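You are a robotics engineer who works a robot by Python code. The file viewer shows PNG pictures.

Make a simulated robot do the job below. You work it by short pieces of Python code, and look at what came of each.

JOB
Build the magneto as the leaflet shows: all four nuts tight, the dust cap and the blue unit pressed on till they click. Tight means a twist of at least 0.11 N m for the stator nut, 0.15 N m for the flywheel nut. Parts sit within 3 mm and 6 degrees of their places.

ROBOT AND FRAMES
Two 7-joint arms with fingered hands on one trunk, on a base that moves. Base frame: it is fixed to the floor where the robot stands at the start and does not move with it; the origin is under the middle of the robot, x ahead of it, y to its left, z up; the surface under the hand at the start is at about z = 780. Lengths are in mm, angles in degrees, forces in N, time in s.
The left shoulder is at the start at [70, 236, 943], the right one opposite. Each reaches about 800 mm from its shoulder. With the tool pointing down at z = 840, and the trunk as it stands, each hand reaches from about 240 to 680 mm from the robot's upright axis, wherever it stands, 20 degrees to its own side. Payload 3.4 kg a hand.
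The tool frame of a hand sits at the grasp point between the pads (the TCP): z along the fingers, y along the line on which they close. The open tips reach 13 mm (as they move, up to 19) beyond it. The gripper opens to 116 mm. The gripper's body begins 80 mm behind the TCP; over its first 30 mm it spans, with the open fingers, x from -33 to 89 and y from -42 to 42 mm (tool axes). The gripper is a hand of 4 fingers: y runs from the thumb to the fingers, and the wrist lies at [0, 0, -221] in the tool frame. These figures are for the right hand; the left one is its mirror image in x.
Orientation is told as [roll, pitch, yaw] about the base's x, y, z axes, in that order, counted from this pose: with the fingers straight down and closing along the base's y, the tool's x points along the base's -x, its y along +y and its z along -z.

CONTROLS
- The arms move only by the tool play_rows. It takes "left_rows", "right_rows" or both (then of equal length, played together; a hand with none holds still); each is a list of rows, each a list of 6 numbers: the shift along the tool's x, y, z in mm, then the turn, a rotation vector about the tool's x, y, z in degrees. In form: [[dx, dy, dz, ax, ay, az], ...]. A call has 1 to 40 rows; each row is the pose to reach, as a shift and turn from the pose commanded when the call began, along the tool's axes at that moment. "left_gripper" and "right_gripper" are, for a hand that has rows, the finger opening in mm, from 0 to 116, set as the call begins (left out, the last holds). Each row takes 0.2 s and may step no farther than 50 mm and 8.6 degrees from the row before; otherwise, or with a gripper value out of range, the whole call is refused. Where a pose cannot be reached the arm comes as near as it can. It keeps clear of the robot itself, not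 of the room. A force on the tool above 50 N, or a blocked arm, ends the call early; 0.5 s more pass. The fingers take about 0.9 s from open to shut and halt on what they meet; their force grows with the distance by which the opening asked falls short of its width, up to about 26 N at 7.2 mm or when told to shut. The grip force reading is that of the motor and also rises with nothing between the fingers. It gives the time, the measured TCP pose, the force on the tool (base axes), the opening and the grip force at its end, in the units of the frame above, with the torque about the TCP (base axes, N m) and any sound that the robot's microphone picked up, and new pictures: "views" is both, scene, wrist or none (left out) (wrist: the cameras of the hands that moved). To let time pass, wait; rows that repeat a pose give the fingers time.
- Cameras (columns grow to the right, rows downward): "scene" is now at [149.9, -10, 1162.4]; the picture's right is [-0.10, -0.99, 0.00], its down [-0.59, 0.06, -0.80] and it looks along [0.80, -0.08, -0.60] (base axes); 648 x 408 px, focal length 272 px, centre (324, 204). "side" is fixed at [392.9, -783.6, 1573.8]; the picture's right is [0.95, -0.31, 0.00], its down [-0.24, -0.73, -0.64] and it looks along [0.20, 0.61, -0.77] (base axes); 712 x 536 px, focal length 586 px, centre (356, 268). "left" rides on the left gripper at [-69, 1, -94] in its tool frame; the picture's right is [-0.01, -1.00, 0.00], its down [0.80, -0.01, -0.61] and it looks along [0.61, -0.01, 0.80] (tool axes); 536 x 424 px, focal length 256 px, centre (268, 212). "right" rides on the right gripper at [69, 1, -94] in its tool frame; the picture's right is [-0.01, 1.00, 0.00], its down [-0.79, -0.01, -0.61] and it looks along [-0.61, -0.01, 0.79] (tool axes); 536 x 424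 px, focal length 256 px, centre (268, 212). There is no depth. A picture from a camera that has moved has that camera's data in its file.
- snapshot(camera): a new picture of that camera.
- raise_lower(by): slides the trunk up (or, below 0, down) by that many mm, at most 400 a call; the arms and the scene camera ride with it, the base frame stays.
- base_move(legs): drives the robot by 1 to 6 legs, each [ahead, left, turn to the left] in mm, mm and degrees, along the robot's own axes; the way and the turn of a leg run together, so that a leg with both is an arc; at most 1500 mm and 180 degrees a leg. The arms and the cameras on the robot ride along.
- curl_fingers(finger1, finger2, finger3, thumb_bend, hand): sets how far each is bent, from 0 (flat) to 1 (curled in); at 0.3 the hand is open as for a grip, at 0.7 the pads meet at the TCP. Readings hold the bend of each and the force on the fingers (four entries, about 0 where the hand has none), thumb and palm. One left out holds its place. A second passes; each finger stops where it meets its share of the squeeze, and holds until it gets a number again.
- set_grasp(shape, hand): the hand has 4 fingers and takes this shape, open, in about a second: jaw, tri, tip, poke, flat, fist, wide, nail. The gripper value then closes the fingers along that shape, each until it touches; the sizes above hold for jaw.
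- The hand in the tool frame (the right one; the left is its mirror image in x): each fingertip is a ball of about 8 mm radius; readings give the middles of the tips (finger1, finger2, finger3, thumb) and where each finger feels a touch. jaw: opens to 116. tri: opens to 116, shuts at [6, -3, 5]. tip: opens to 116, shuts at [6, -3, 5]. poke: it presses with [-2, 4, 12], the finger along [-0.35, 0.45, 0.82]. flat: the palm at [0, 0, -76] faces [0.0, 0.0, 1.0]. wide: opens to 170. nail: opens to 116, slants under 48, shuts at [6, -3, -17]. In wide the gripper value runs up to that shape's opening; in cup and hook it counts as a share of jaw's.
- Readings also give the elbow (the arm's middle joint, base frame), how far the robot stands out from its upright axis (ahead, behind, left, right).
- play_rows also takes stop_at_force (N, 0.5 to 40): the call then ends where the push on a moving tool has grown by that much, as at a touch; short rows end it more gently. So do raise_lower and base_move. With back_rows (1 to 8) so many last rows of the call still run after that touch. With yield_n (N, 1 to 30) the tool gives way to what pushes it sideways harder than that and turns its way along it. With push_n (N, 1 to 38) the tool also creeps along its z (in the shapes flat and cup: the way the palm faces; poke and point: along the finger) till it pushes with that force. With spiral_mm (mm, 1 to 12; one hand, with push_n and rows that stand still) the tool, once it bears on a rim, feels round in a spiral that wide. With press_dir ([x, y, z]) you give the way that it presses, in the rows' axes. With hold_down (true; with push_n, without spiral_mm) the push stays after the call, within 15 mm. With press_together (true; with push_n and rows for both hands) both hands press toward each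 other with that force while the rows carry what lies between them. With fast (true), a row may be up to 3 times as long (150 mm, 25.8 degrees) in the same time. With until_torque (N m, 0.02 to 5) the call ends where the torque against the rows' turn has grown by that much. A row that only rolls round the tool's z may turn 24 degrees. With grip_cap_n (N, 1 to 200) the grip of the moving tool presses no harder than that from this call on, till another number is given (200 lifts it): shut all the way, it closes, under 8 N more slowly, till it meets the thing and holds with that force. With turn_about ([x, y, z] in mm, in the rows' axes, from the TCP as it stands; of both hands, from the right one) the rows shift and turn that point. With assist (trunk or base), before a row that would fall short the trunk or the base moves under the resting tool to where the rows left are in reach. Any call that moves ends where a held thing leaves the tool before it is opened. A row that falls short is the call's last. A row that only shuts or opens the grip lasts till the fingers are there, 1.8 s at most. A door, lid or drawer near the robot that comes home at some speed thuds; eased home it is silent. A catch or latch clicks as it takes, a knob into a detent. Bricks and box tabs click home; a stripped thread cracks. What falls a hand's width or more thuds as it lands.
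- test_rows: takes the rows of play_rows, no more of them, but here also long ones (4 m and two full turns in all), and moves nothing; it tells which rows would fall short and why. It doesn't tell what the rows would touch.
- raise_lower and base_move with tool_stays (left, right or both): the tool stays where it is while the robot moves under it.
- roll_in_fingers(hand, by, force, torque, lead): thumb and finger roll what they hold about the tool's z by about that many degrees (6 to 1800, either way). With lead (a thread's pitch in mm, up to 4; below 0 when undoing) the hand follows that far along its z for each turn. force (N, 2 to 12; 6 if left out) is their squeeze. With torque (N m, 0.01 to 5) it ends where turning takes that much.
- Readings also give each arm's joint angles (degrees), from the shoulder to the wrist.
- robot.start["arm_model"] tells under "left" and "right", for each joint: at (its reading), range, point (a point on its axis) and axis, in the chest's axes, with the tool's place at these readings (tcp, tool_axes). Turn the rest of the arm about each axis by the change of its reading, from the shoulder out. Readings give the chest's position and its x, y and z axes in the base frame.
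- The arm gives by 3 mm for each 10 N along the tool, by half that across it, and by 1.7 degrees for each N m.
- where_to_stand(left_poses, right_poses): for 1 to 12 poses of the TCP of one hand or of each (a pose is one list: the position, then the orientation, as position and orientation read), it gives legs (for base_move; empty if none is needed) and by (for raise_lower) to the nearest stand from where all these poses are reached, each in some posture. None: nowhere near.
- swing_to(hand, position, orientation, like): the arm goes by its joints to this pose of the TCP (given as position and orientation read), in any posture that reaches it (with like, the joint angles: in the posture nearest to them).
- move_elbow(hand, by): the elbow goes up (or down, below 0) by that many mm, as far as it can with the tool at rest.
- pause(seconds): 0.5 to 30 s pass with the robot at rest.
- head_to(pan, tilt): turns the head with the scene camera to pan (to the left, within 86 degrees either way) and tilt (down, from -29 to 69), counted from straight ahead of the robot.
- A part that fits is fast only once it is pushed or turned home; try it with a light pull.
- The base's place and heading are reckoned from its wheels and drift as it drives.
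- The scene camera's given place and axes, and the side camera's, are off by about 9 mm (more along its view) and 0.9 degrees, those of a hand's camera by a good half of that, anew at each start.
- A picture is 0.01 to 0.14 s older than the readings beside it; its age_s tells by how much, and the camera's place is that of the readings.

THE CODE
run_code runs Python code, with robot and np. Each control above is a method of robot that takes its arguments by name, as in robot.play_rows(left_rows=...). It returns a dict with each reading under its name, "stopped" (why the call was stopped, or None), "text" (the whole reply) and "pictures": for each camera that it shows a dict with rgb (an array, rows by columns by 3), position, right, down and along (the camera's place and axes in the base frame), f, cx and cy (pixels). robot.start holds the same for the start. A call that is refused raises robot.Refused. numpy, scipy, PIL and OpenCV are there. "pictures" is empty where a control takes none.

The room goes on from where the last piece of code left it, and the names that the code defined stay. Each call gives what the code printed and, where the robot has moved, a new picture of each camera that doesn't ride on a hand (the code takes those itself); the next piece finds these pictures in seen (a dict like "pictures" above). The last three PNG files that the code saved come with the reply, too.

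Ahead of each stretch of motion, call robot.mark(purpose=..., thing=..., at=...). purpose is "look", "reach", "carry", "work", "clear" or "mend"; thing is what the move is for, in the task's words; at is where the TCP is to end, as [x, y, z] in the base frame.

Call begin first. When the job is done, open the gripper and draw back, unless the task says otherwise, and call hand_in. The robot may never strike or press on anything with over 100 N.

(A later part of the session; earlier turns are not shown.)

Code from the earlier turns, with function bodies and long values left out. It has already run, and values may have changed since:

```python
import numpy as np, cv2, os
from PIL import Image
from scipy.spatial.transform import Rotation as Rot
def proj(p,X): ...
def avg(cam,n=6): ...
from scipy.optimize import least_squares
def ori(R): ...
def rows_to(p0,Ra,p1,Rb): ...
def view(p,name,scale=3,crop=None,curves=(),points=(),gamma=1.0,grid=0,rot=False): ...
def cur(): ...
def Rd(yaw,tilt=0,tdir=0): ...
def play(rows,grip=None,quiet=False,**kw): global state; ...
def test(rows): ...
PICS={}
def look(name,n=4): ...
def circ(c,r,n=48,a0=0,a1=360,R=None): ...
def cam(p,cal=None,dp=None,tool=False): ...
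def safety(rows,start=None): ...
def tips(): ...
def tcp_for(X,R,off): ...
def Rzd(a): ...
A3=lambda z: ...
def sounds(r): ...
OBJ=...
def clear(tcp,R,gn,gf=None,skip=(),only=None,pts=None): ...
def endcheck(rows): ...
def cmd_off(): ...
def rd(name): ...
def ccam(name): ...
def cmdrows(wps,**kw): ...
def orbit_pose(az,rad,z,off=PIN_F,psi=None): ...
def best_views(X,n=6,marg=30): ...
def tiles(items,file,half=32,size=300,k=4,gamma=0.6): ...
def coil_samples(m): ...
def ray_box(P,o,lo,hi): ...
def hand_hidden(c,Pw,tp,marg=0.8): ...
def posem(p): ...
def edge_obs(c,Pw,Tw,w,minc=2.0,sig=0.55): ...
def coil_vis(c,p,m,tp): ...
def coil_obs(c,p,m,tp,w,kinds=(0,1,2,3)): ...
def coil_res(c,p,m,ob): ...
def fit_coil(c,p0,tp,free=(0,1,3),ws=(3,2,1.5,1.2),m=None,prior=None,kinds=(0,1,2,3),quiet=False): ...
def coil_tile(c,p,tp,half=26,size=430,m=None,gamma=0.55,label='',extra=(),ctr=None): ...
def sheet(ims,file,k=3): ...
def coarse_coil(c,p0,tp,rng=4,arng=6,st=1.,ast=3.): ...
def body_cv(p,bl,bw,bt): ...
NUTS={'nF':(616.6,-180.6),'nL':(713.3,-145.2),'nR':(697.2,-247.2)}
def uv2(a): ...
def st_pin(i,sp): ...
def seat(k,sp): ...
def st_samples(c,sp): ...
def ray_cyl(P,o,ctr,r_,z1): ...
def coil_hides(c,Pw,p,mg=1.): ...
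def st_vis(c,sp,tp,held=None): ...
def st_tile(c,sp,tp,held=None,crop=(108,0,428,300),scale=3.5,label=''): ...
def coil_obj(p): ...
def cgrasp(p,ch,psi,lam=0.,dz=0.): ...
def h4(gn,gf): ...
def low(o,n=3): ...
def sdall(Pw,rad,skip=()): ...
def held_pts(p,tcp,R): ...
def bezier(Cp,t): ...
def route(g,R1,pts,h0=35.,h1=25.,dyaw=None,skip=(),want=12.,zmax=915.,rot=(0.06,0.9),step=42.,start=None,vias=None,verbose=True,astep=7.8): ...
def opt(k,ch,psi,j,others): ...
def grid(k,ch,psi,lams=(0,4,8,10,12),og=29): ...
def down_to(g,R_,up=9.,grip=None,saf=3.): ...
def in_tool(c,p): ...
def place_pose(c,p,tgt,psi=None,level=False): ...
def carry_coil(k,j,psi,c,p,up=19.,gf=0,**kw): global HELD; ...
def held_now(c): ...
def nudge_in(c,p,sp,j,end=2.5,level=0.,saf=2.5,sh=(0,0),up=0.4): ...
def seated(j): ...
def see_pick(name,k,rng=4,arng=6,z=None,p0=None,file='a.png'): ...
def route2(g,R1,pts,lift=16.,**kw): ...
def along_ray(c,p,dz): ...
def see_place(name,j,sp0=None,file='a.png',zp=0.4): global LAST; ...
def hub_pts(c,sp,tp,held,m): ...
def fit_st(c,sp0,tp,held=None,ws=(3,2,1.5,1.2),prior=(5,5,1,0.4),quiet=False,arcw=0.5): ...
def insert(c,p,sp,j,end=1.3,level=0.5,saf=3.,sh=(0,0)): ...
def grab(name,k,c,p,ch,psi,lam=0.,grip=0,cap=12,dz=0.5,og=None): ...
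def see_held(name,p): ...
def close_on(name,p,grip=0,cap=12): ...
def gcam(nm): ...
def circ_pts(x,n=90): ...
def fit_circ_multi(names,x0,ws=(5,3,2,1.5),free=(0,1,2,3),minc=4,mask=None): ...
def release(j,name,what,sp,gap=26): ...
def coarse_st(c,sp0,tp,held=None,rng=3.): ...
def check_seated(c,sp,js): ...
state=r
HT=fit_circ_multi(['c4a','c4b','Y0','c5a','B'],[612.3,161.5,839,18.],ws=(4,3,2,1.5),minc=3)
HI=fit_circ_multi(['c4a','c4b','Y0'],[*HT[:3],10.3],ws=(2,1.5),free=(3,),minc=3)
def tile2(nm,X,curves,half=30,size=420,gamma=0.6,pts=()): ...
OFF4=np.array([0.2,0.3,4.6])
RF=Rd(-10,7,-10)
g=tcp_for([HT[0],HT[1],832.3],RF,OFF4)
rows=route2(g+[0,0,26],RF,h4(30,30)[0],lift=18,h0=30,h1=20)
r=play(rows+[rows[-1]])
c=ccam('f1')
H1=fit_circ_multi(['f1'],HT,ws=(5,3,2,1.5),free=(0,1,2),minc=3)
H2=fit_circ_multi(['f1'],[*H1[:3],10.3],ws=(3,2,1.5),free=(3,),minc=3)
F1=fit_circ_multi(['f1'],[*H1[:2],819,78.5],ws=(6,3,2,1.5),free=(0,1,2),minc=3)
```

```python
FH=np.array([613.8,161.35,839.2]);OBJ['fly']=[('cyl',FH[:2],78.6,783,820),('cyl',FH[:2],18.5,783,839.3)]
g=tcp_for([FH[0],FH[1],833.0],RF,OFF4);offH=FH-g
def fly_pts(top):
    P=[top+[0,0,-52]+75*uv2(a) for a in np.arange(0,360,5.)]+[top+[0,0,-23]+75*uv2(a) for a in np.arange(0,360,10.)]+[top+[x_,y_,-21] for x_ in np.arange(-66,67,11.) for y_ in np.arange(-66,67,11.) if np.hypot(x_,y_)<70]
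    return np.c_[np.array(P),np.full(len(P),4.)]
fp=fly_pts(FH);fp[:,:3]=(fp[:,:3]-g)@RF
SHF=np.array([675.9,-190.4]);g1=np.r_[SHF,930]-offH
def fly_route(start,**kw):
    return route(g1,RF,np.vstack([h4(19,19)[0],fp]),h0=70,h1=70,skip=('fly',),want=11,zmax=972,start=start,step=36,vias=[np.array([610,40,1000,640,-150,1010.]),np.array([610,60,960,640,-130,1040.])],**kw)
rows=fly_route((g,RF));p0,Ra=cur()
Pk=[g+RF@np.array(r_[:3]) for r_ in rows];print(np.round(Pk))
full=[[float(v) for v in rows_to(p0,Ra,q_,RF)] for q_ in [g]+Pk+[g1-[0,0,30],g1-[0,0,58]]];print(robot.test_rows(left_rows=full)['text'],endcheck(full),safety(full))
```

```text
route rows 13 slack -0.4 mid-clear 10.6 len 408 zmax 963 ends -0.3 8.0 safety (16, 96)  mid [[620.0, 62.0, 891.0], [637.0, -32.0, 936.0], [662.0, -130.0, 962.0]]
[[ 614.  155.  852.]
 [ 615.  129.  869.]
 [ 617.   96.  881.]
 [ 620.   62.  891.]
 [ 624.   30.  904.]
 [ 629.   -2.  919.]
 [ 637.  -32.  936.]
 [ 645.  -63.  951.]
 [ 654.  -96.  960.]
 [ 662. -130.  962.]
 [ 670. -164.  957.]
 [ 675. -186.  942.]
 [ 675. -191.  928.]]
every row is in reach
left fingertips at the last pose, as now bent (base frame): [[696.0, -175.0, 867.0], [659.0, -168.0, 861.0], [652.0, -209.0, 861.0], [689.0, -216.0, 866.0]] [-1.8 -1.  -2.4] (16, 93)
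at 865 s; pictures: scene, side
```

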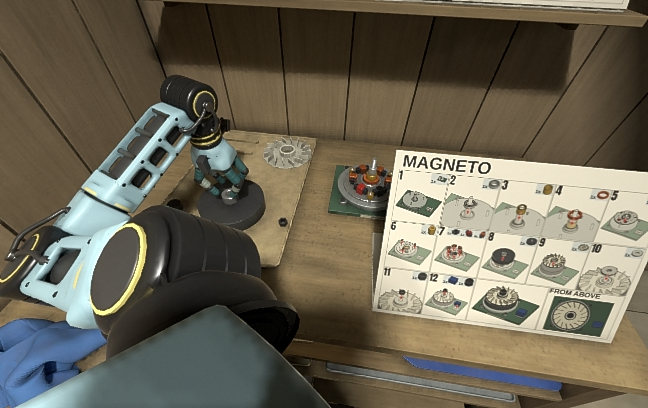

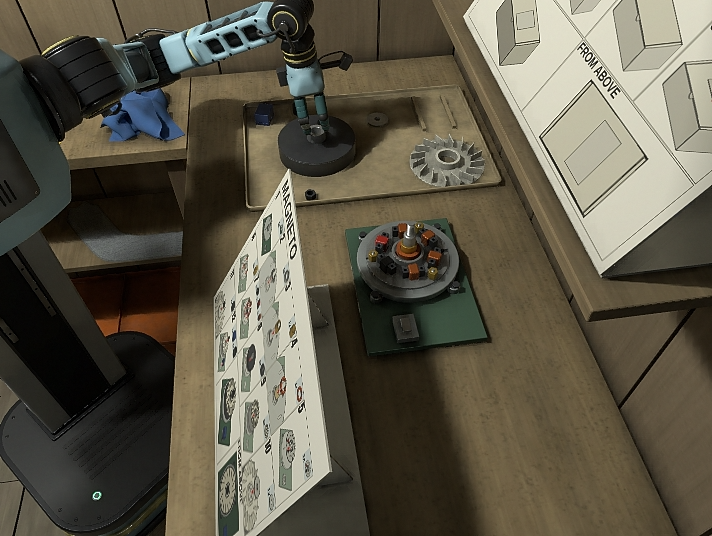

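```python
r=down_to(g,RF@c['R'].T@cur()[1],grip=32,saf=3)
look('f2',4);c=ccam('f2')
H1=fit_circ_multi(['f2'],[*FH,18.3],ws=(3,2,1.5),free=(0,1,2),minc=3);F1=fit_circ_multi(['f2'],[*FH[:2],820,78.5],ws=(4,2,1.5),free=(0,1,2),minc=3)
print('hub in tool',(c['R'].T@(H1[:3]-c['tcp'])).round(1),tips())
Image.fromarray(view(c,None,scale=4,crop=(140,110,400,300),gamma=0.65,curves=[circ(H1[:3],H1[3],60)])).save('a.png')
```

```text
t 866.4 [612.8, 161.7, 836.9] [-0.3, -0.3, 0.9] [0.0, 0.1, 0.0, 0.1, 0.0, 0.0] None
circle [614.13 161.19 840.24  18.3 ] [('f2', 88, 0.24)]
circle [613.89 161.37 820.21  78.5 ] [('f2', 58, 0.2)]
hub in tool [-1.4  0.5 -2.2] [[-19.2  24.    4.1]
 [ 19.2  23.5   5.5]
 [ 19.8 -24.4   4.6]
 [-19.8 -23.5   4.3]]
at 866 s; pictures: scene, side, a.png
```

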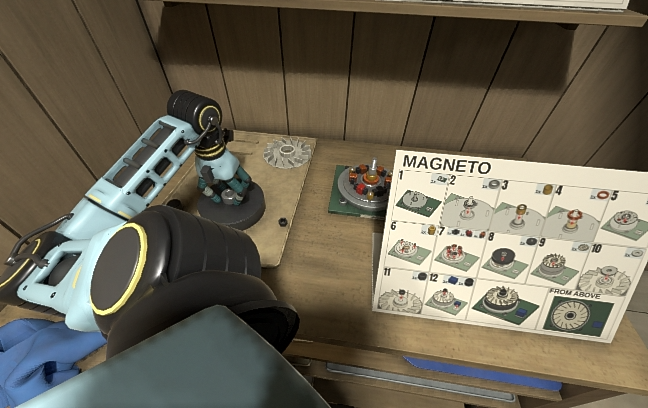

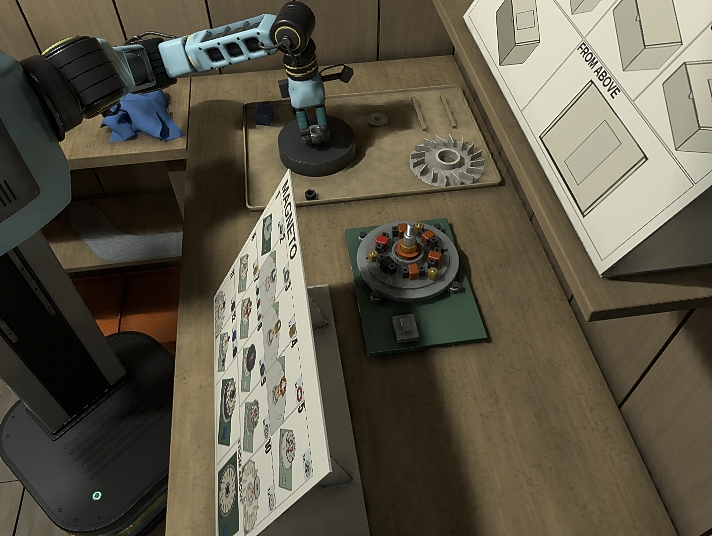

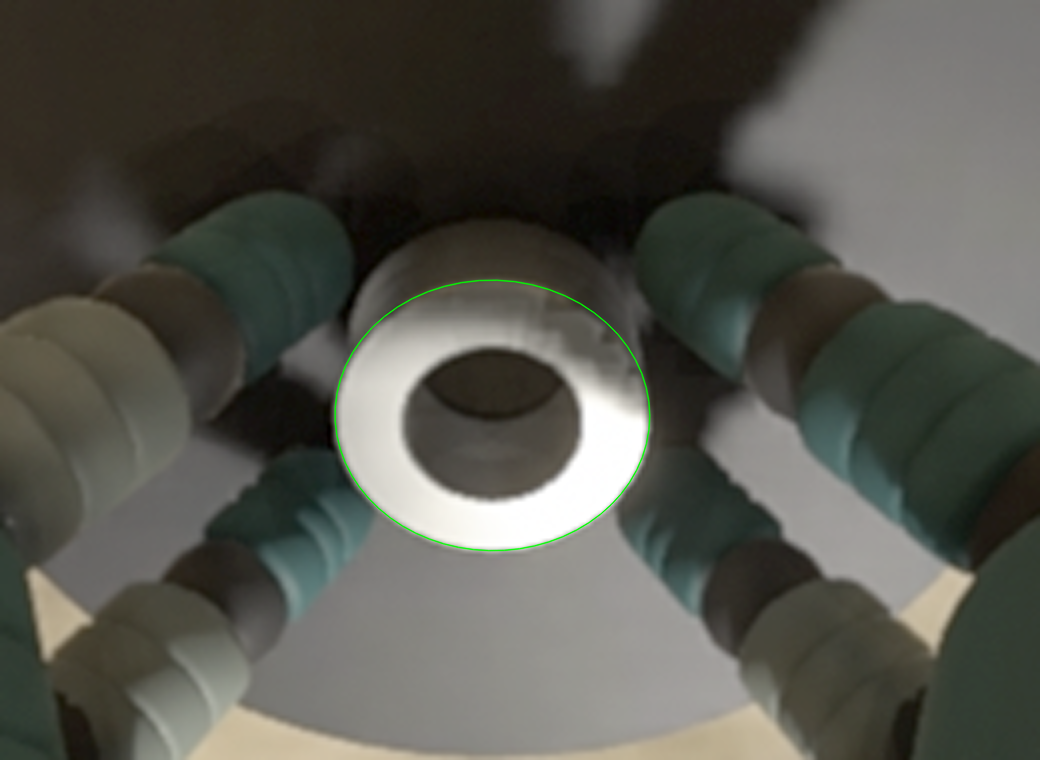

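```python
def wheel_pts(x,circles,n=72):
    o=np.array(x[:3]);Rt=Rot.from_euler('xy',x[3:5],degrees=True).as_matrix();a=np.arange(n)*360./n;U=np.array([uv2(t) for t in a]);V=np.array([uv2(t+90) for t in a])
    return np.vstack([o+(rr*U+[0,0,h])@Rt.T for rr,h in circles]),np.vstack([V@Rt.T for _ in circles]),np.repeat(np.arange(len(circles)),n)
def fit_wheel(c,x0,circles,tp,ws=(4,2.5,1.5,1.2),free=(0,1,2,3,4),mask=None,minc=2.5,quiet=False):
    x=np.array(x0,float);free=list(free)
    for w in ws:
        P,Tn,K=wheel_pts(x,circles);v=~hand_hidden(c,P,tp,1.5)&((P-c['position'])@c['along']>15)
        if mask: v&=mask(c,P,K,x)
        E,n,ok,b=edge_obs(c,P,Tn,w,minc=minc);i=np.where(ok&v)[0]
        def f(y):
            q=x.copy();q[free]=y;return ((proj(c,wheel_pts(q,circles)[0][i])-E[i])*n[i]).sum(1)
        so=least_squares(f,x[free],loss='cauchy',f_scale=0.4);x[free]=so.x
    if not quiet: print('wheel',x.round(2),[(int((K[i]==k).sum()),round(float(np.median(np.abs(so.fun[K[i]==k]))),2)) for k in range(len(circles)) if (K[i]==k).any()],'sd',(np.sqrt(np.diag(np.linalg.pinv(so.jac.T@so.jac)))*0.4).round(2))
    return x
def wheel_cv(x,circles): P,_,K=wheel_pts(x,circles);return [P[K==k] for k in range(len(circles))]
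H2=fit_circ_multi(['f2'],[*H1[:3],10.4],ws=(2,1.5),free=(3,),minc=3)
FC=[(18.3,0),(float(H2[3]),0),(78.5,-20.0)]
x0=fit_wheel(c,[*H1[:3],0,0],FC,tips())
for dep in (18,22,26,30): print(dep,(proj(c,H1[:3]-[0,0,dep]-H2[3]*uv2(-10))-[140,110])*4)
r=play([[0.]*6]*5,grip=0,grip_cap_n=24,quiet=True);print(state['left_finger forces'],state.get('left_touch'),state['left_ft_force'],tips())
look('f3',4);c=ccam('f3');x1=fit_wheel(c,x0,FC,tips())
```

```text
circle [614.13 161.19 840.24  10.4 ] [('f2', 90, 0.26)]
wheel [613.9  161.24 840.14   0.12   0.01] [(70, 0.32), (72, 0.09), (47, 0.21)] sd [0.04 0.03 0.06 0.08 0.07]
18 [494.68 423.14]
22 [494.91 408.51]
26 [495.13 394.57]
30 [495.34 381.27]
[23.2, 22.4, 22.6, 0.1, 16.7, 0.0] [[-15.2, 11.5, 3.4], [15.5, 11.4, 4.5], [15.9, -11.3, 5.5], [-15.3, -8.6, 1.1]] [0.7, 2.2, 0.0] [[-18.2  14.6   4.4]
 [ 18.7  13.6   3.5]
 [ 19.  -15.1   3.8]
 [-20.2 -12.7   3. ]]
wheel [614.34 160.86 840.83   0.09   0.07] [(45, 0.24), (72, 0.08), (46, 0.18)] sd [0.04 0.03 0.06 0.07 0.07]
at 870 s; pictures: scene, side
```

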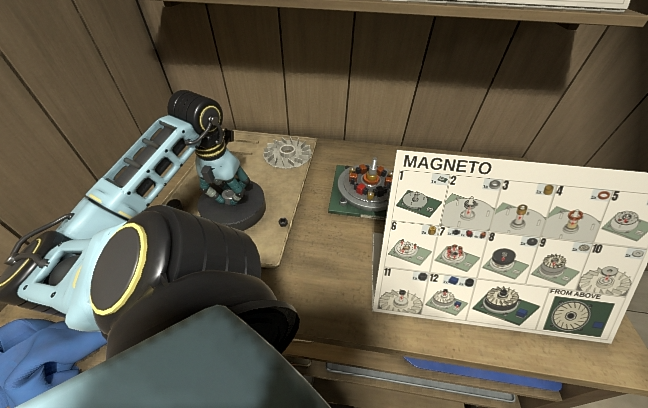

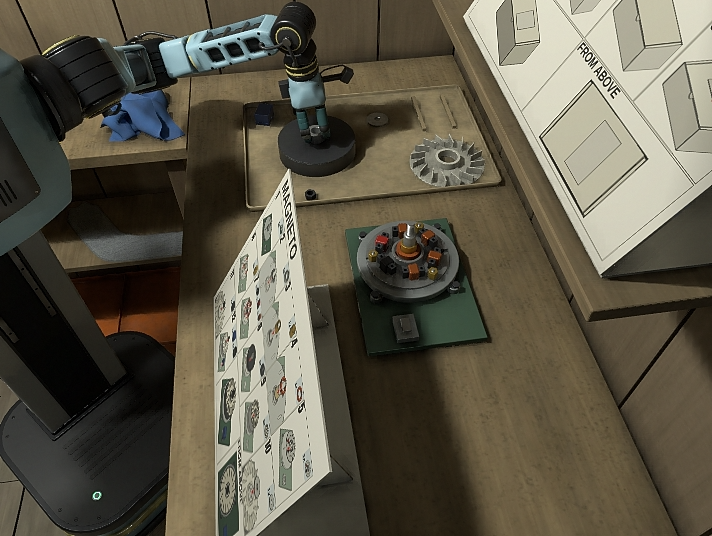

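```python
robot.mark(purpose="carry",thing="flywheel onto the shaft",at=[675,-191,872])
p0,Ra=cur();p0=p0+cmd_off()
r=play(cmdrows([(p0+[0,0,5],Ra,5),(p0+[0,-3,24],Ra,10)],ease=False,hold=2),quiet=True);sounds(r)
print(state['left_position'],state['left_ft_force'],state.get('left_mean force'),state['left_moment'],state['left_finger forces'],state.get('left_touch'),tips())
look('f4',4);c=ccam('f4');x2=fit_wheel(c,x1+[0,-3,23,0,0],FC,tips());print(c['R'].T@(x2[:3]-c['tcp']),PICS['f3']['R'].T@(x1[:3]-PICS['f3']['cmd']))
Image.fromarray(view(c,None,scale=3,crop=(100,0,440,300),gamma=0.65,curves=wheel_cv(x2,FC))).save('a.png')
```

```text
[613.9, 157.6, 862.0] [0.3, -0.5, -9.4] [-0.47, -0.12, -9.44] [-0.01, 0.01, 0.01] [26.6, 26.6, 26.3, 0.1, 20.5, 0.1] [[-14.4, 9.3, 2.9], [15.1, 11.0, 4.3], [16.6, -10.6, 4.7], [-16.4, -9.0, 2.2]] [[-19.1  12.5   2.8]
 [ 18.7  13.6   3.5]
 [ 19.  -15.1   3.8]
 [-19.7 -12.3   3. ]]
wheel [613.01 158.04 864.22   0.17  -2.37] [(38, 0.24), (72, 0.09), (39, 0.28)] sd [0.05 0.04 0.07 0.08 0.09]
[-0.71 -0.07 -2.68] [-1.3   0.29 -3.07]
at 872 s; pictures: scene, side, a.png
```

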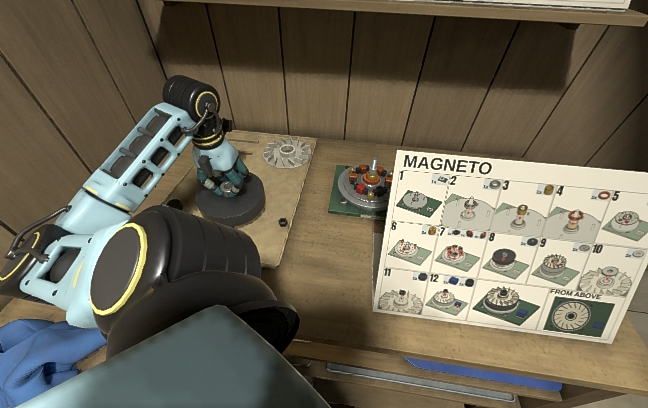

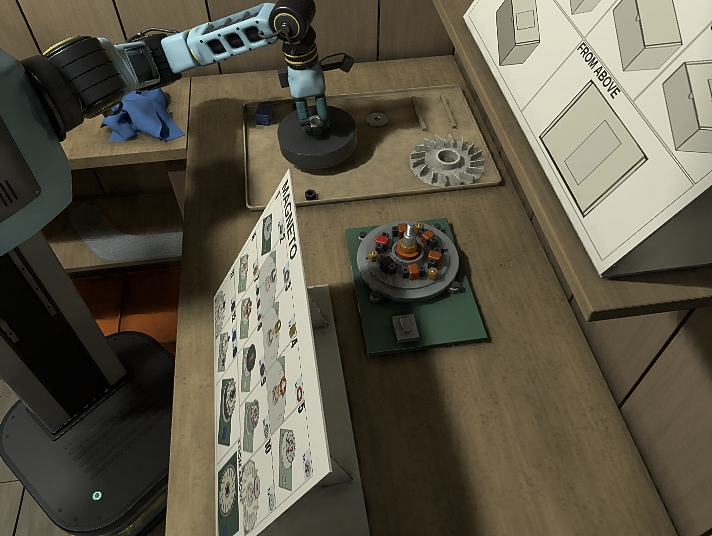

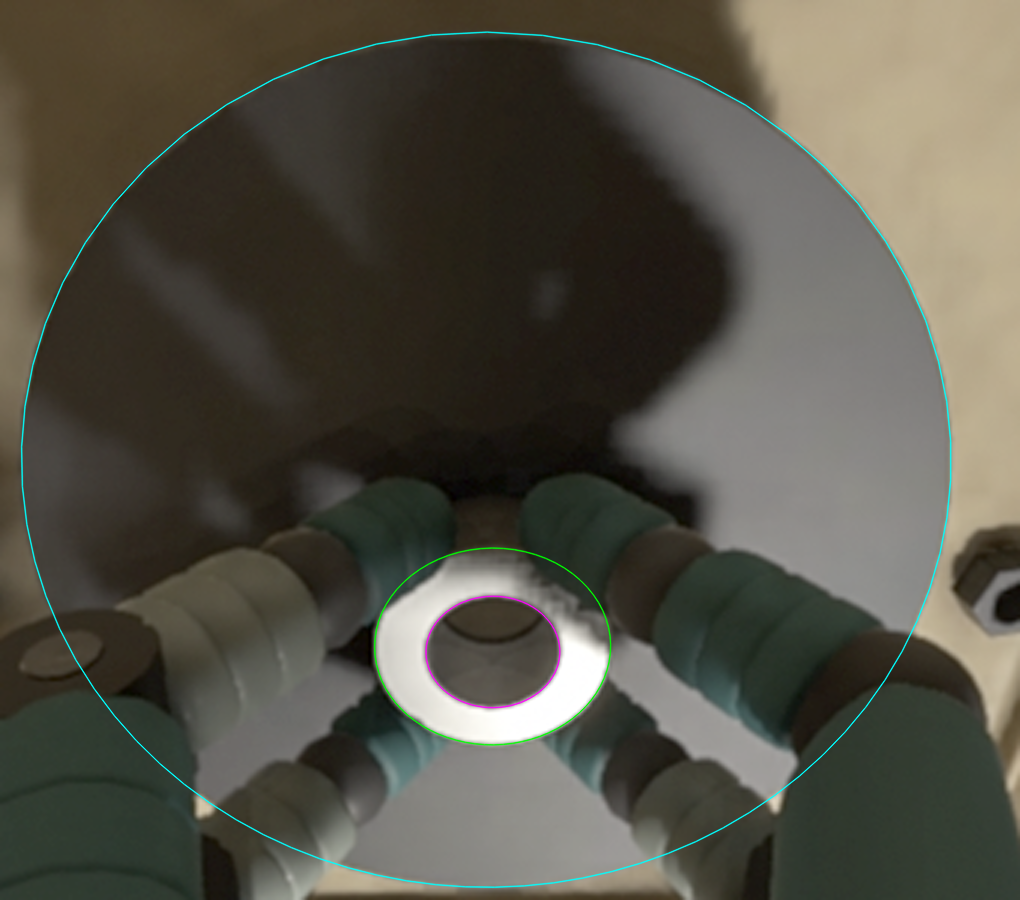

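```python
OBJ.pop('fly',None)
def level_pose(c,x,tgt,k=1.):
    """hand pose that brings the held wheel x (top centre, tilts) to the point tgt, levelled by the share k"""
    Rl=Rot.from_rotvec(-k*Rot.from_euler('xy',x[3:5],degrees=True).as_rotvec()).as_matrix();return np.array(tgt)-Rl@(x[:3]-c['tcp']),Rl@cur()[1]
g1,R1=level_pose(c,x2,np.r_[SHF,936],k=0.5)
fp=fly_pts(x2[:3]);fp[:,:3]=(fp[:,:3]-c['tcp'])@c['R']
rows=route(g1,R1,np.vstack([h4(10,10)[0],fp]),h0=25,h1=70,want=14,zmax=972,step=30,rot=(0.75,1.0),vias=[np.array([605,40,990,630,-140,1020.]),np.array([600,60,960,625,-130,1040.])])
p0,Ra=cur();print(np.round([p0+Ra@np.array(r_[:3]) for r_ in rows]),ori(R1))
```

```text
route rows 15 slack -0.2 mid-clear 13.8 len 390 zmax 964 ends 24.6 14.0 safety (10, 102) every row is in reach mid [[628.0, 71.0, 899.0], [654.0, -27.0, 947.0], [671.0, -137.0, 964.0]]
[[ 615.  147.  871.]
 [ 619.  123.  880.]
 [ 623.   96.  890.]
 [ 629.   71.  900.]
 [ 636.   46.  912.]
 [ 643.   22.  925.]
 [ 650.   -2.  937.]
 [ 656.  -28.  948.]
 [ 661.  -54.  956.]
 [ 665.  -82.  962.]
 [ 669. -110.  965.]
 [ 672. -138.  964.]
 [ 675. -165.  959.]
 [ 676. -186.  947.]
 [ 677. -191.  934.]] [ -0.1   -5.75 -10.37]
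at 872 s; pictures: scene, side
```

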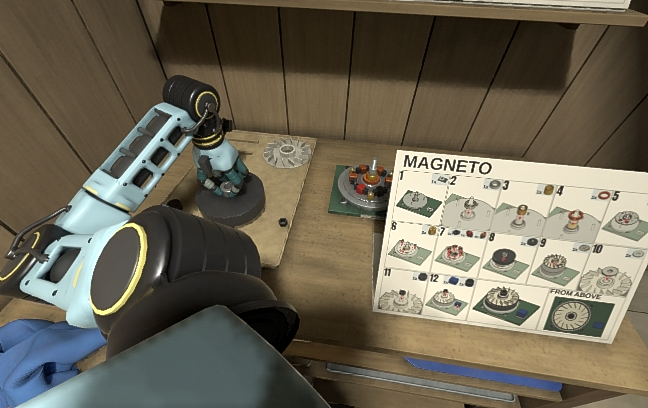

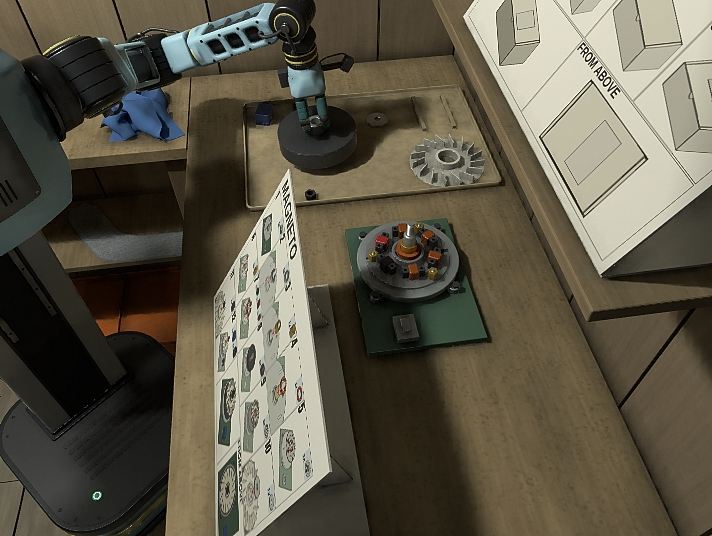

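```python
Rn=cur()[1]
rows=cmdrows([([612,70,898],Rn,30),([622,-30,952],Rn,32),([638,-105,965],Rn,30),([655,-160,961],Rn,26),([670,-184,947],Rn,18),(g1,R1,12)])
p0,Ra=cur();p0=p0+cmd_off();Pk=np.array([p0+Ra@np.array(r_[:3]) for r_ in rows]);Pm=np.vstack([Pk[:-1]*(1-t)+Pk[1:]*t for t in (0,.33,.66)])
pts=np.vstack([h4(10,10)[0],fp]);print(len(rows),safety(rows),sdall(Pm[:,None,:]+(pts[:,:3]@Ra.T)[None],pts[:,3]).min().round(1),test(rows),[safety([r_])[0] for r_ in rows])
assert min(safety(rows))>14 and 'every row' in test(rows)
r=play(rows+[rows[-1]]*2);sounds(r);print(state['left_finger forces'],tips())
look('f5',5);c=ccam('f5');x3=fit_wheel(c,np.r_[SHF,936,0,-1.5],FC,tips());print(c['R'].T@(x3[:3]-c['tcp']))
Image.fromarray(view(c,None,scale=2.2,gamma=0.65,curves=wheel_cv(x3,FC)+[circ(A3(896),6,30)])).save('a.png')
```

```text
16 (13, 80) 12.9 every row is in reach [153, 144, 135, 125, 113, 101, 91, 81, 70, 59, 47, 36, 26, 17, 14, 13]
Traceback (most recent call last):
  File "code249", line 5, in <module>
    assert min(safety(rows))>14 and 'every row' in test(rows)
           ^^^^^^^^^^^^^^^^^^^^^^^^^^^^^^^^^^^^^^^^^^^^^^^^^^
AssertionError
at 872 s; pictures: scene, side
```

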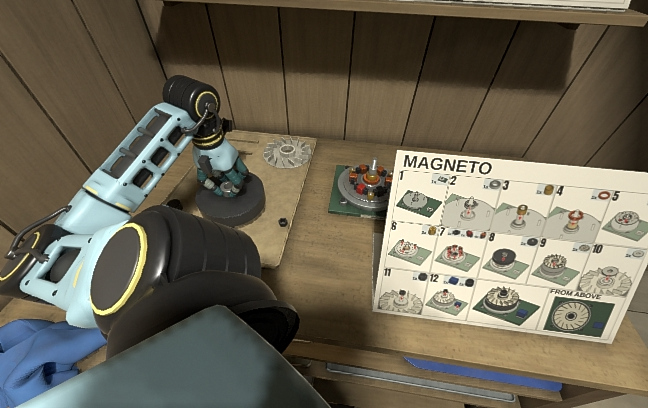

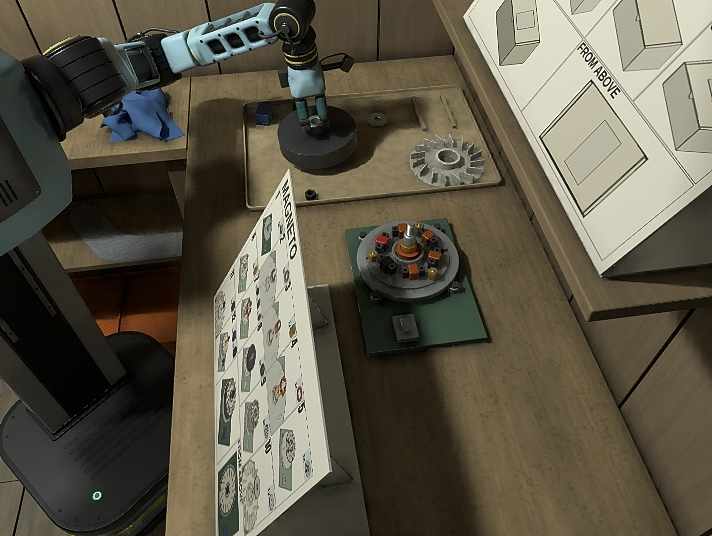

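```python
g1,R1=level_pose(c,x2,np.r_[SHF,934],k=0.)
rows=cmdrows([([612,70,898],Rn,30),([622,-30,952],Rn,32),([638,-105,965],Rn,30),([655,-160,961],Rn,26),([668,-183,946],Rn,18),(g1,R1,12)])
print(len(rows),safety(rows),test(rows))
assert min(safety(rows))>14 and 'every row' in test(rows)
r=play(rows+[rows[-1]]*2);sounds(r);print(state['left_finger forces'],tips())
look('f5',5);c=ccam('f5');x3=fit_wheel(c,np.r_[SHF,934,0,-2.4],FC,tips());print(c['R'].T@(x3[:3]-c['tcp']))
Image.fromarray(view(c,None,scale=2.2,gamma=0.65,curves=wheel_cv(x3,FC)+[circ(A3(896),6,30)])).save('a.png')
```

```text
16 (18, 80) every row is in reach
stopped: None | clock 876.8 | position [676.3, -189.3, 930.8] | orientation [0.2, -6.9, -10.4] | ft_force [0.0, 0.3, -9.7] | moment [0.0, -0.03, -0.01] | finger_gap 15.2 | grasp_force 24.1 | joint angles [-50.0, 114.2, 47.8, 82.4, -80.4, 83.8, -31.0] | elbow [511.8, 90.4, 1157.9]
    left_mean force : [0.3, -0.05, -9.75]
    left_touch : [[-14.1, 10.3, 3.1], [14.5, 10.8, 4.3], [15.5, -10.9, 4.5], [-15.6, -9.2, 2.7]]
    right_mean force : [0.31, 0.01, -0.11]
    left joints allow a turn about the tool's z of : [140.0, -200.0]
[29.2, 29.9, 29.3, 0.0, 23.2, 0.1] [[-19.   11.6   3.1]
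 [ 18.7  13.6   3.5]
 [ 19.  -15.1   3.8]
 [-19.7 -12.3   3. ]]
wheel [ 676.56 -190.33  933.87    0.38   -3.74] [(34, 0.14), (72, 0.09), (38, 0.24)] sd [0.05 0.03 0.07 0.09 0.08]
[-0.39 -0.19 -2.04]
at 877 s; pictures: scene, side, a.png
```

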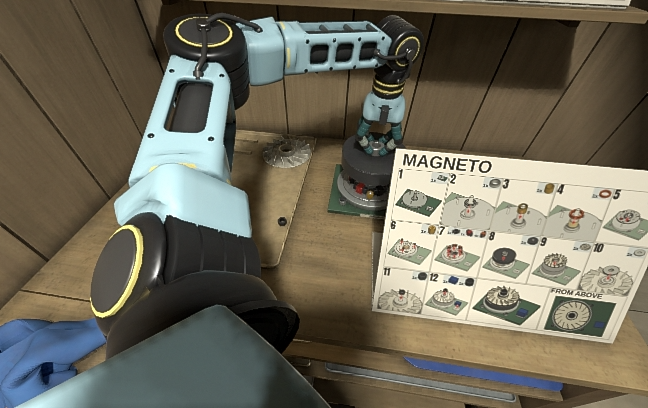

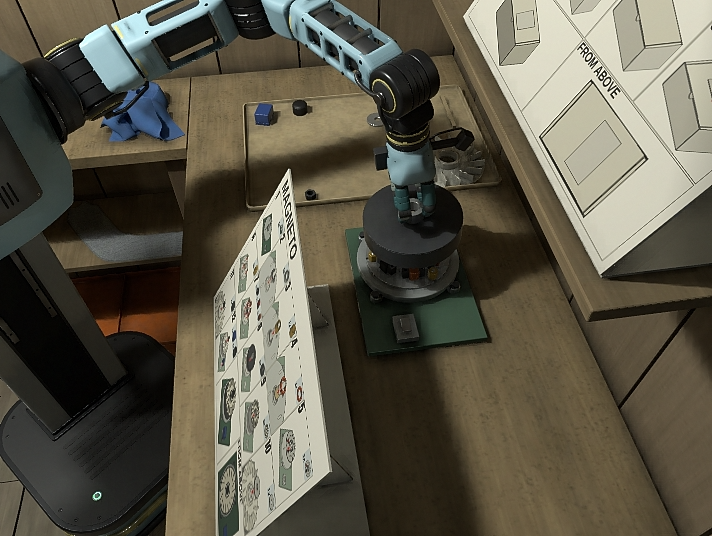

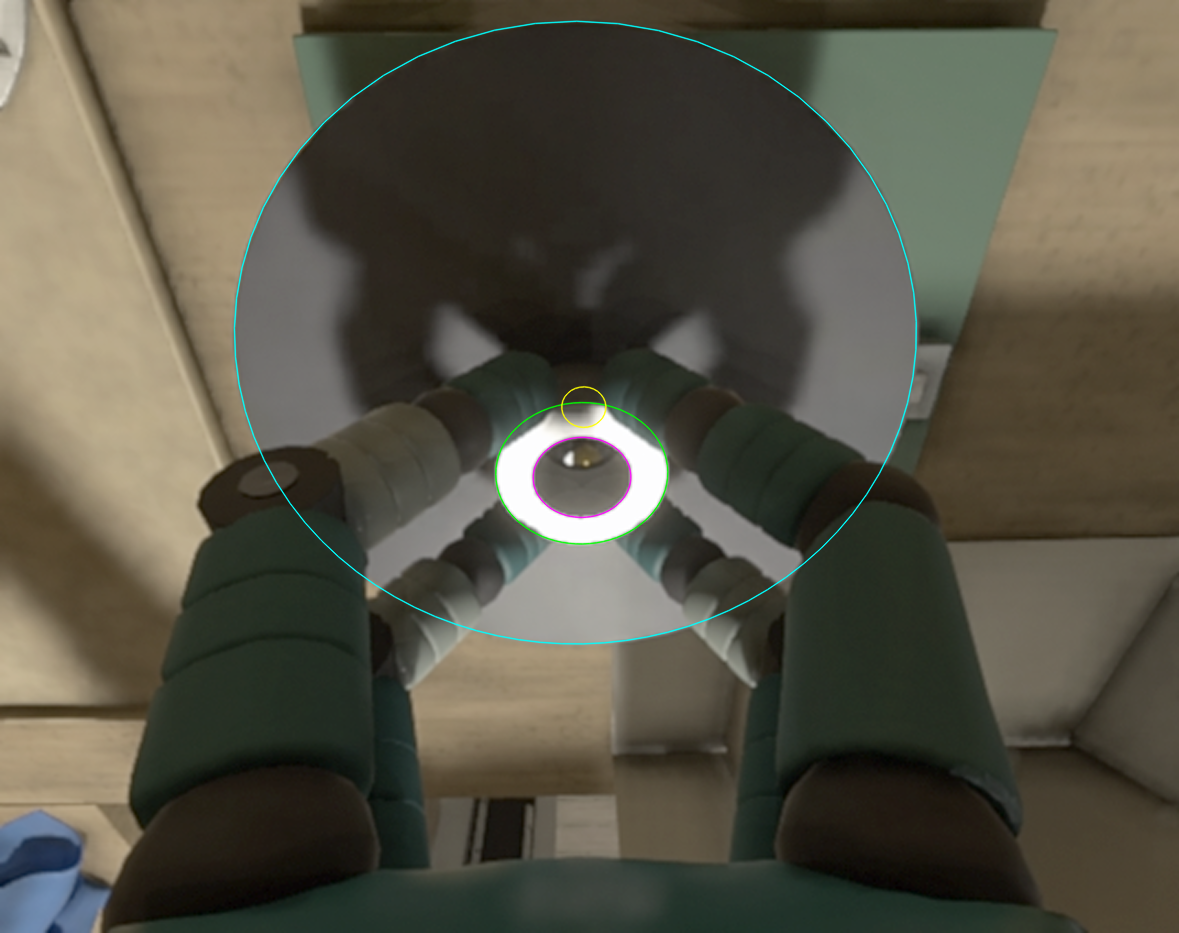

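```python
print(proj(c,[*NUTS['nF'],835.8])*2.2)
g2,R2=level_pose(c,x3,np.r_[SHF,899],k=1.05);gm,Rm=level_pose(c,x3,np.r_[SHF,921],k=0.6)
rows=cmdrows([(gm,Rm,7),(g2,R2,5)],ease=False,hold=1);print(safety(rows),test(rows),ori(R2))
r=play(rows,stop_at_force=4);sounds(r);print(state['left_finger forces'])
look('f6',5);c=ccam('f6');x4=fit_wheel(c,np.r_[x3[:2],c['tcp'][2]+2,0,0],FC,tips());print(c['R'].T@(x4[:3]-c['tcp']))
Image.fromarray(tile2('f6',x4[:3],wheel_cv(x4,FC)[:2]+[circ([*SHF,896],6,40)],half=22,size=800)).save('a.png')
```

```text
[586.04 480.73]
(20, 105) every row is in reach [ -0.91  -3.11 -10.32]
stopped: None | clock 879.1 | position [676.8, -190.9, 897.3] | orientation [-0.6, -3.0, -10.4] | ft_force [0.3, -0.7, -9.2] | moment [-0.01, -0.01, -0.01] | finger_gap 15.1 | grasp_force 24.1 | joint angles [-51.9, 116.3, 42.3, 79.0, -74.1, 78.7, -34.3] | elbow [512.9, 81.1, 1161.2]
    left_touch : [[-13.7, 9.7, 2.5], [14.6, 10.7, 4.3], [16.0, -11.2, 3.5], [-16.1, -8.2, 2.2]]
    left joints allow a turn about the tool's z of : [140.0, -210.0]
[29.8, 30.3, 29.1, 0.0, 23.2, 0.1]
wheel [ 676.25 -190.52  898.98    0.02    0.07] [(34, 0.17), (72, 0.09), (39, 0.26)] sd [0.05 0.03 0.07 0.09 0.08]
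[-0.45 -0.14 -2.13]
at 879 s; pictures: scene, side, a.png
```

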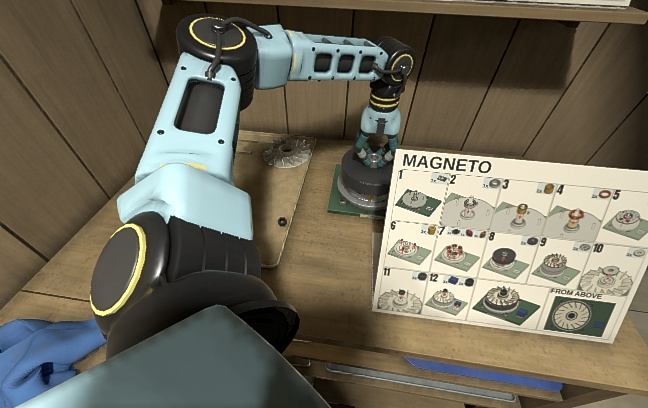

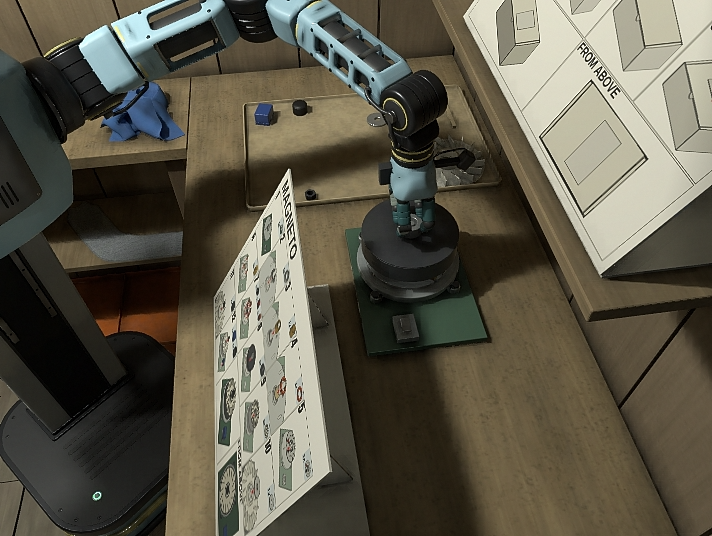

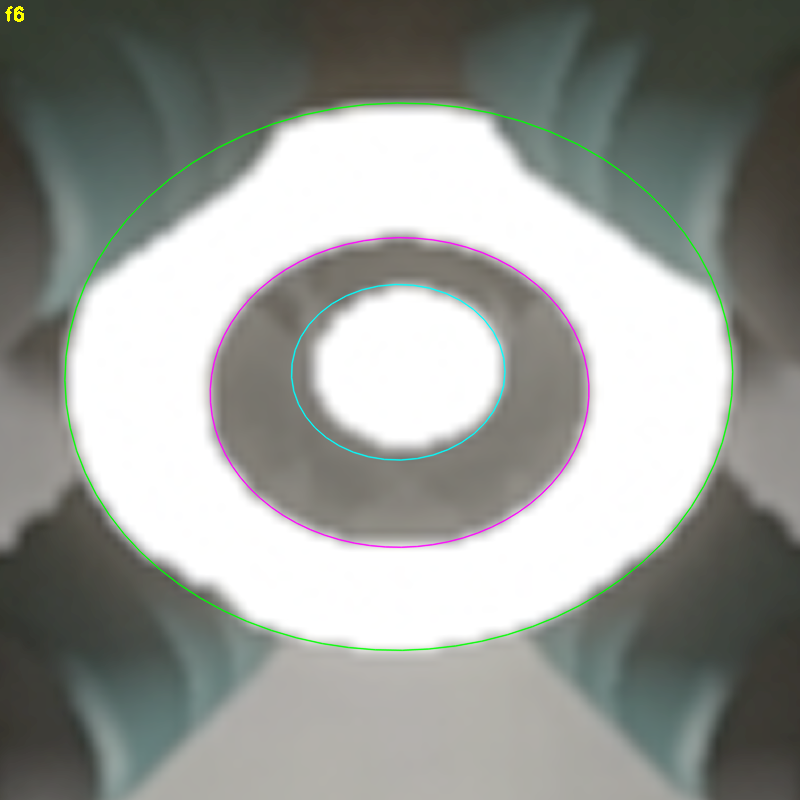

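```python
TP=fit_circ_multi(['f6'],[*SHF,896,5.3],ws=(2,1.5,1),free=(0,1,3),minc=4)
g3,R3=level_pose(c,x4,np.r_[TP[:2],896.5],k=0.8);g4=g3-[0,0,28]
rows=cmdrows([(g3,R3,3),(g4,R3,3.5)],ease=False,hold=1)
r=play(rows,stop_at_force=6);sounds(r);print(state['left_finger forces'])
look('f7',5);c=ccam('f7');x5=fit_wheel(c,np.r_[TP[:2],c['tcp'][2]+2,0,0],FC,tips());print(c['R'].T@(x5[:3]-c['tcp']))
Image.fromarray(tile2('f7',x5[:3],wheel_cv(x5,FC)[:2]+[circ([*TP[:2],896],TP[3],40)],half=30,size=800)).save('a.png')
```

```text
circle [ 676.13 -191.05  896.      5.34] [('f6', 90, 0.09)]
stopped: stopped in row 10 (left hand): the force on the tool changed by as much as was asked; the commanded pose now lies on the row's line, as far along as the tool got | clock 881.7 | position [675.8, -191.2, 871.8] | orientation [-0.6, -3.0, -10.4] | ft_force [0.4, -0.7, -9.7] | moment [0.02, -0.01, -0.02] | finger_gap 15.1 | grasp_force 24.3 | joint angles [-51.7, 118.2, 36.1, 79.3, -71.3, 73.0, -34.7] | elbow [512.4, 73.0, 1163.2]
    left_touch : [[-13.6, 9.2, 3.0], [15.1, 11.2, 3.7], [16.0, -11.6, 4.1], [-16.6, -9.8, 2.9]]
    left joints allow a turn about the tool's z of : [140.0, -220.0]
    stopped in row 10 (left hand) : the force on the tool changed by as much as was asked; the commanded pose now lies on the row's line, as far along as the tool got
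[32.8, 32.2, 30.7, 0.1, 21.4, 0.1]
wheel [ 676.21 -191.27  872.67    0.23   -0.19] [(28, 0.23), (52, 0.17), (42, 0.21)] sd [0.05 0.04 0.07 0.09 0.08]
[-0.33 -0.01 -1.85]
at 882 s; pictures: scene, side, a.png
```

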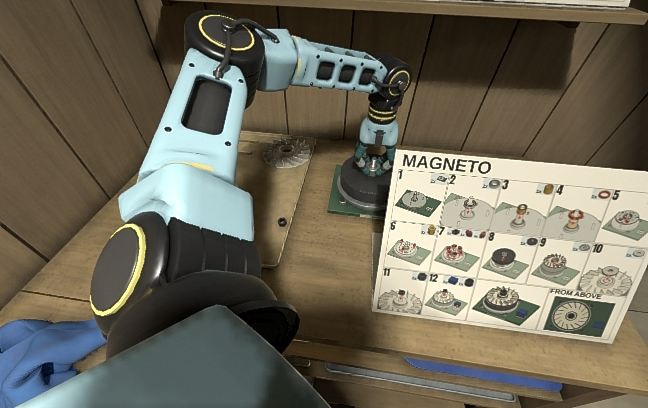

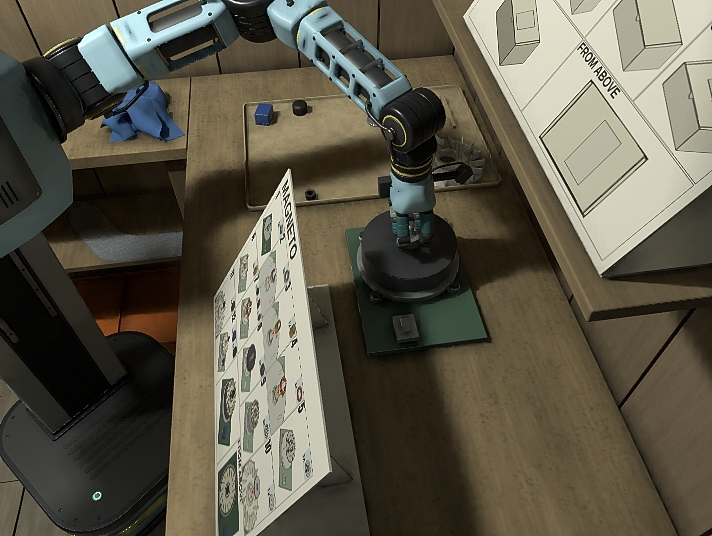

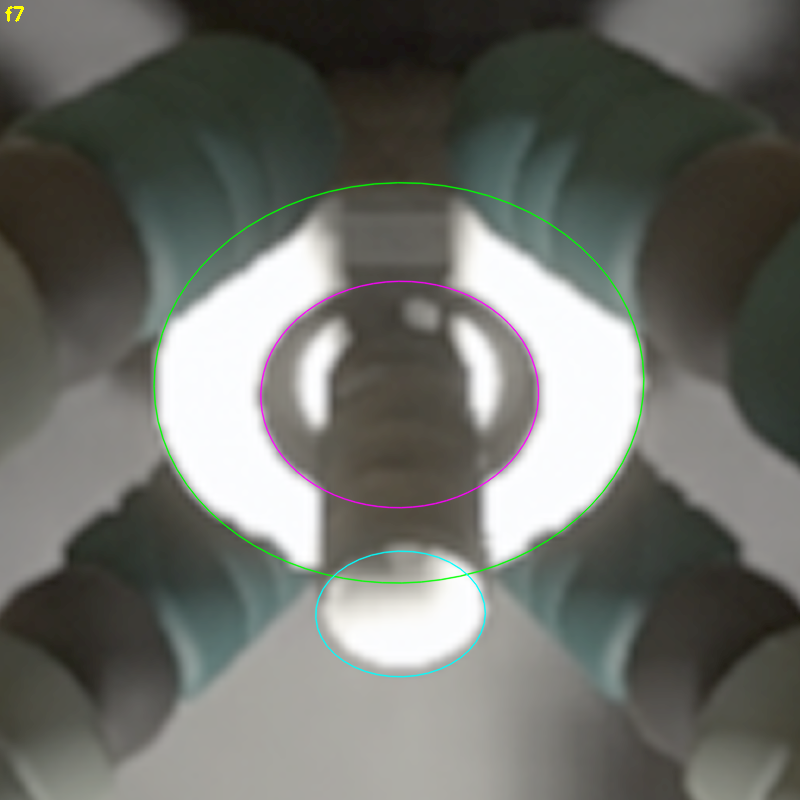

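```python
robot.mark(purpose="work",thing="flywheel: set it home on the spacer",at=[676,-191,869])
p0,Ra=cur();p0=p0+cmd_off();print(p0)
r=play(cmdrows([(p0-[0,0,5],Ra,1.7)],ease=False,hold=3),quiet=True);sounds(r)
print(state['left_position'],state['left_ft_force'],state.get('left_mean force'),state['left_moment'],state['left_finger forces'],r['stopped'])
look('f8',5);c=cam(PICS['f8']);x6=fit_wheel(c,np.r_[TP[:2],c['tcp'][2]+2,0,0],FC,tips());print(c['R'].T@(x6[:3]-c['tcp']))
T2=fit_circ_multi(['f8'],[*x6[:2],x6[2]+23,5.34],ws=(3,2,1.5,1),free=(0,1,2),minc=4)
Image.fromarray(tile2('f8',x6[:3],wheel_cv(x6,FC)[:2]+[circ(T2[:3],TP[3],40)],half=30,size=800)).save('a.png')
sc=avg('scene',6);sd_=avg('side',6);sheet([view(sc,None,scale=7,crop=(320,140,420,225),gamma=0.7),view(sd_,None,scale=5,crop=(340,200,480,319),gamma=0.7)],'b.png',2)
```

```text
[ 675.97 -191.24  870.81]
[676.5, -191.3, 871.3] [5.6, 3.1, 0.4] [5.38, 2.29, 1.04] [0.04, 0.04, 0.03] [36.3, 37.0, 32.5, 0.0, 26.7, 0.0] None
wheel [ 676.94 -191.05  873.31    0.16    0.19] [(23, 0.19), (60, 0.13), (43, 0.26)] sd [0.05 0.04 0.07 0.09 0.07]
[-0.42  0.3  -2.28]
circle [ 672.66 -190.31  891.61    5.34] [('f8', 87, 0.1)]
at 884 s; pictures: scene, side, a.png, b.png
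```

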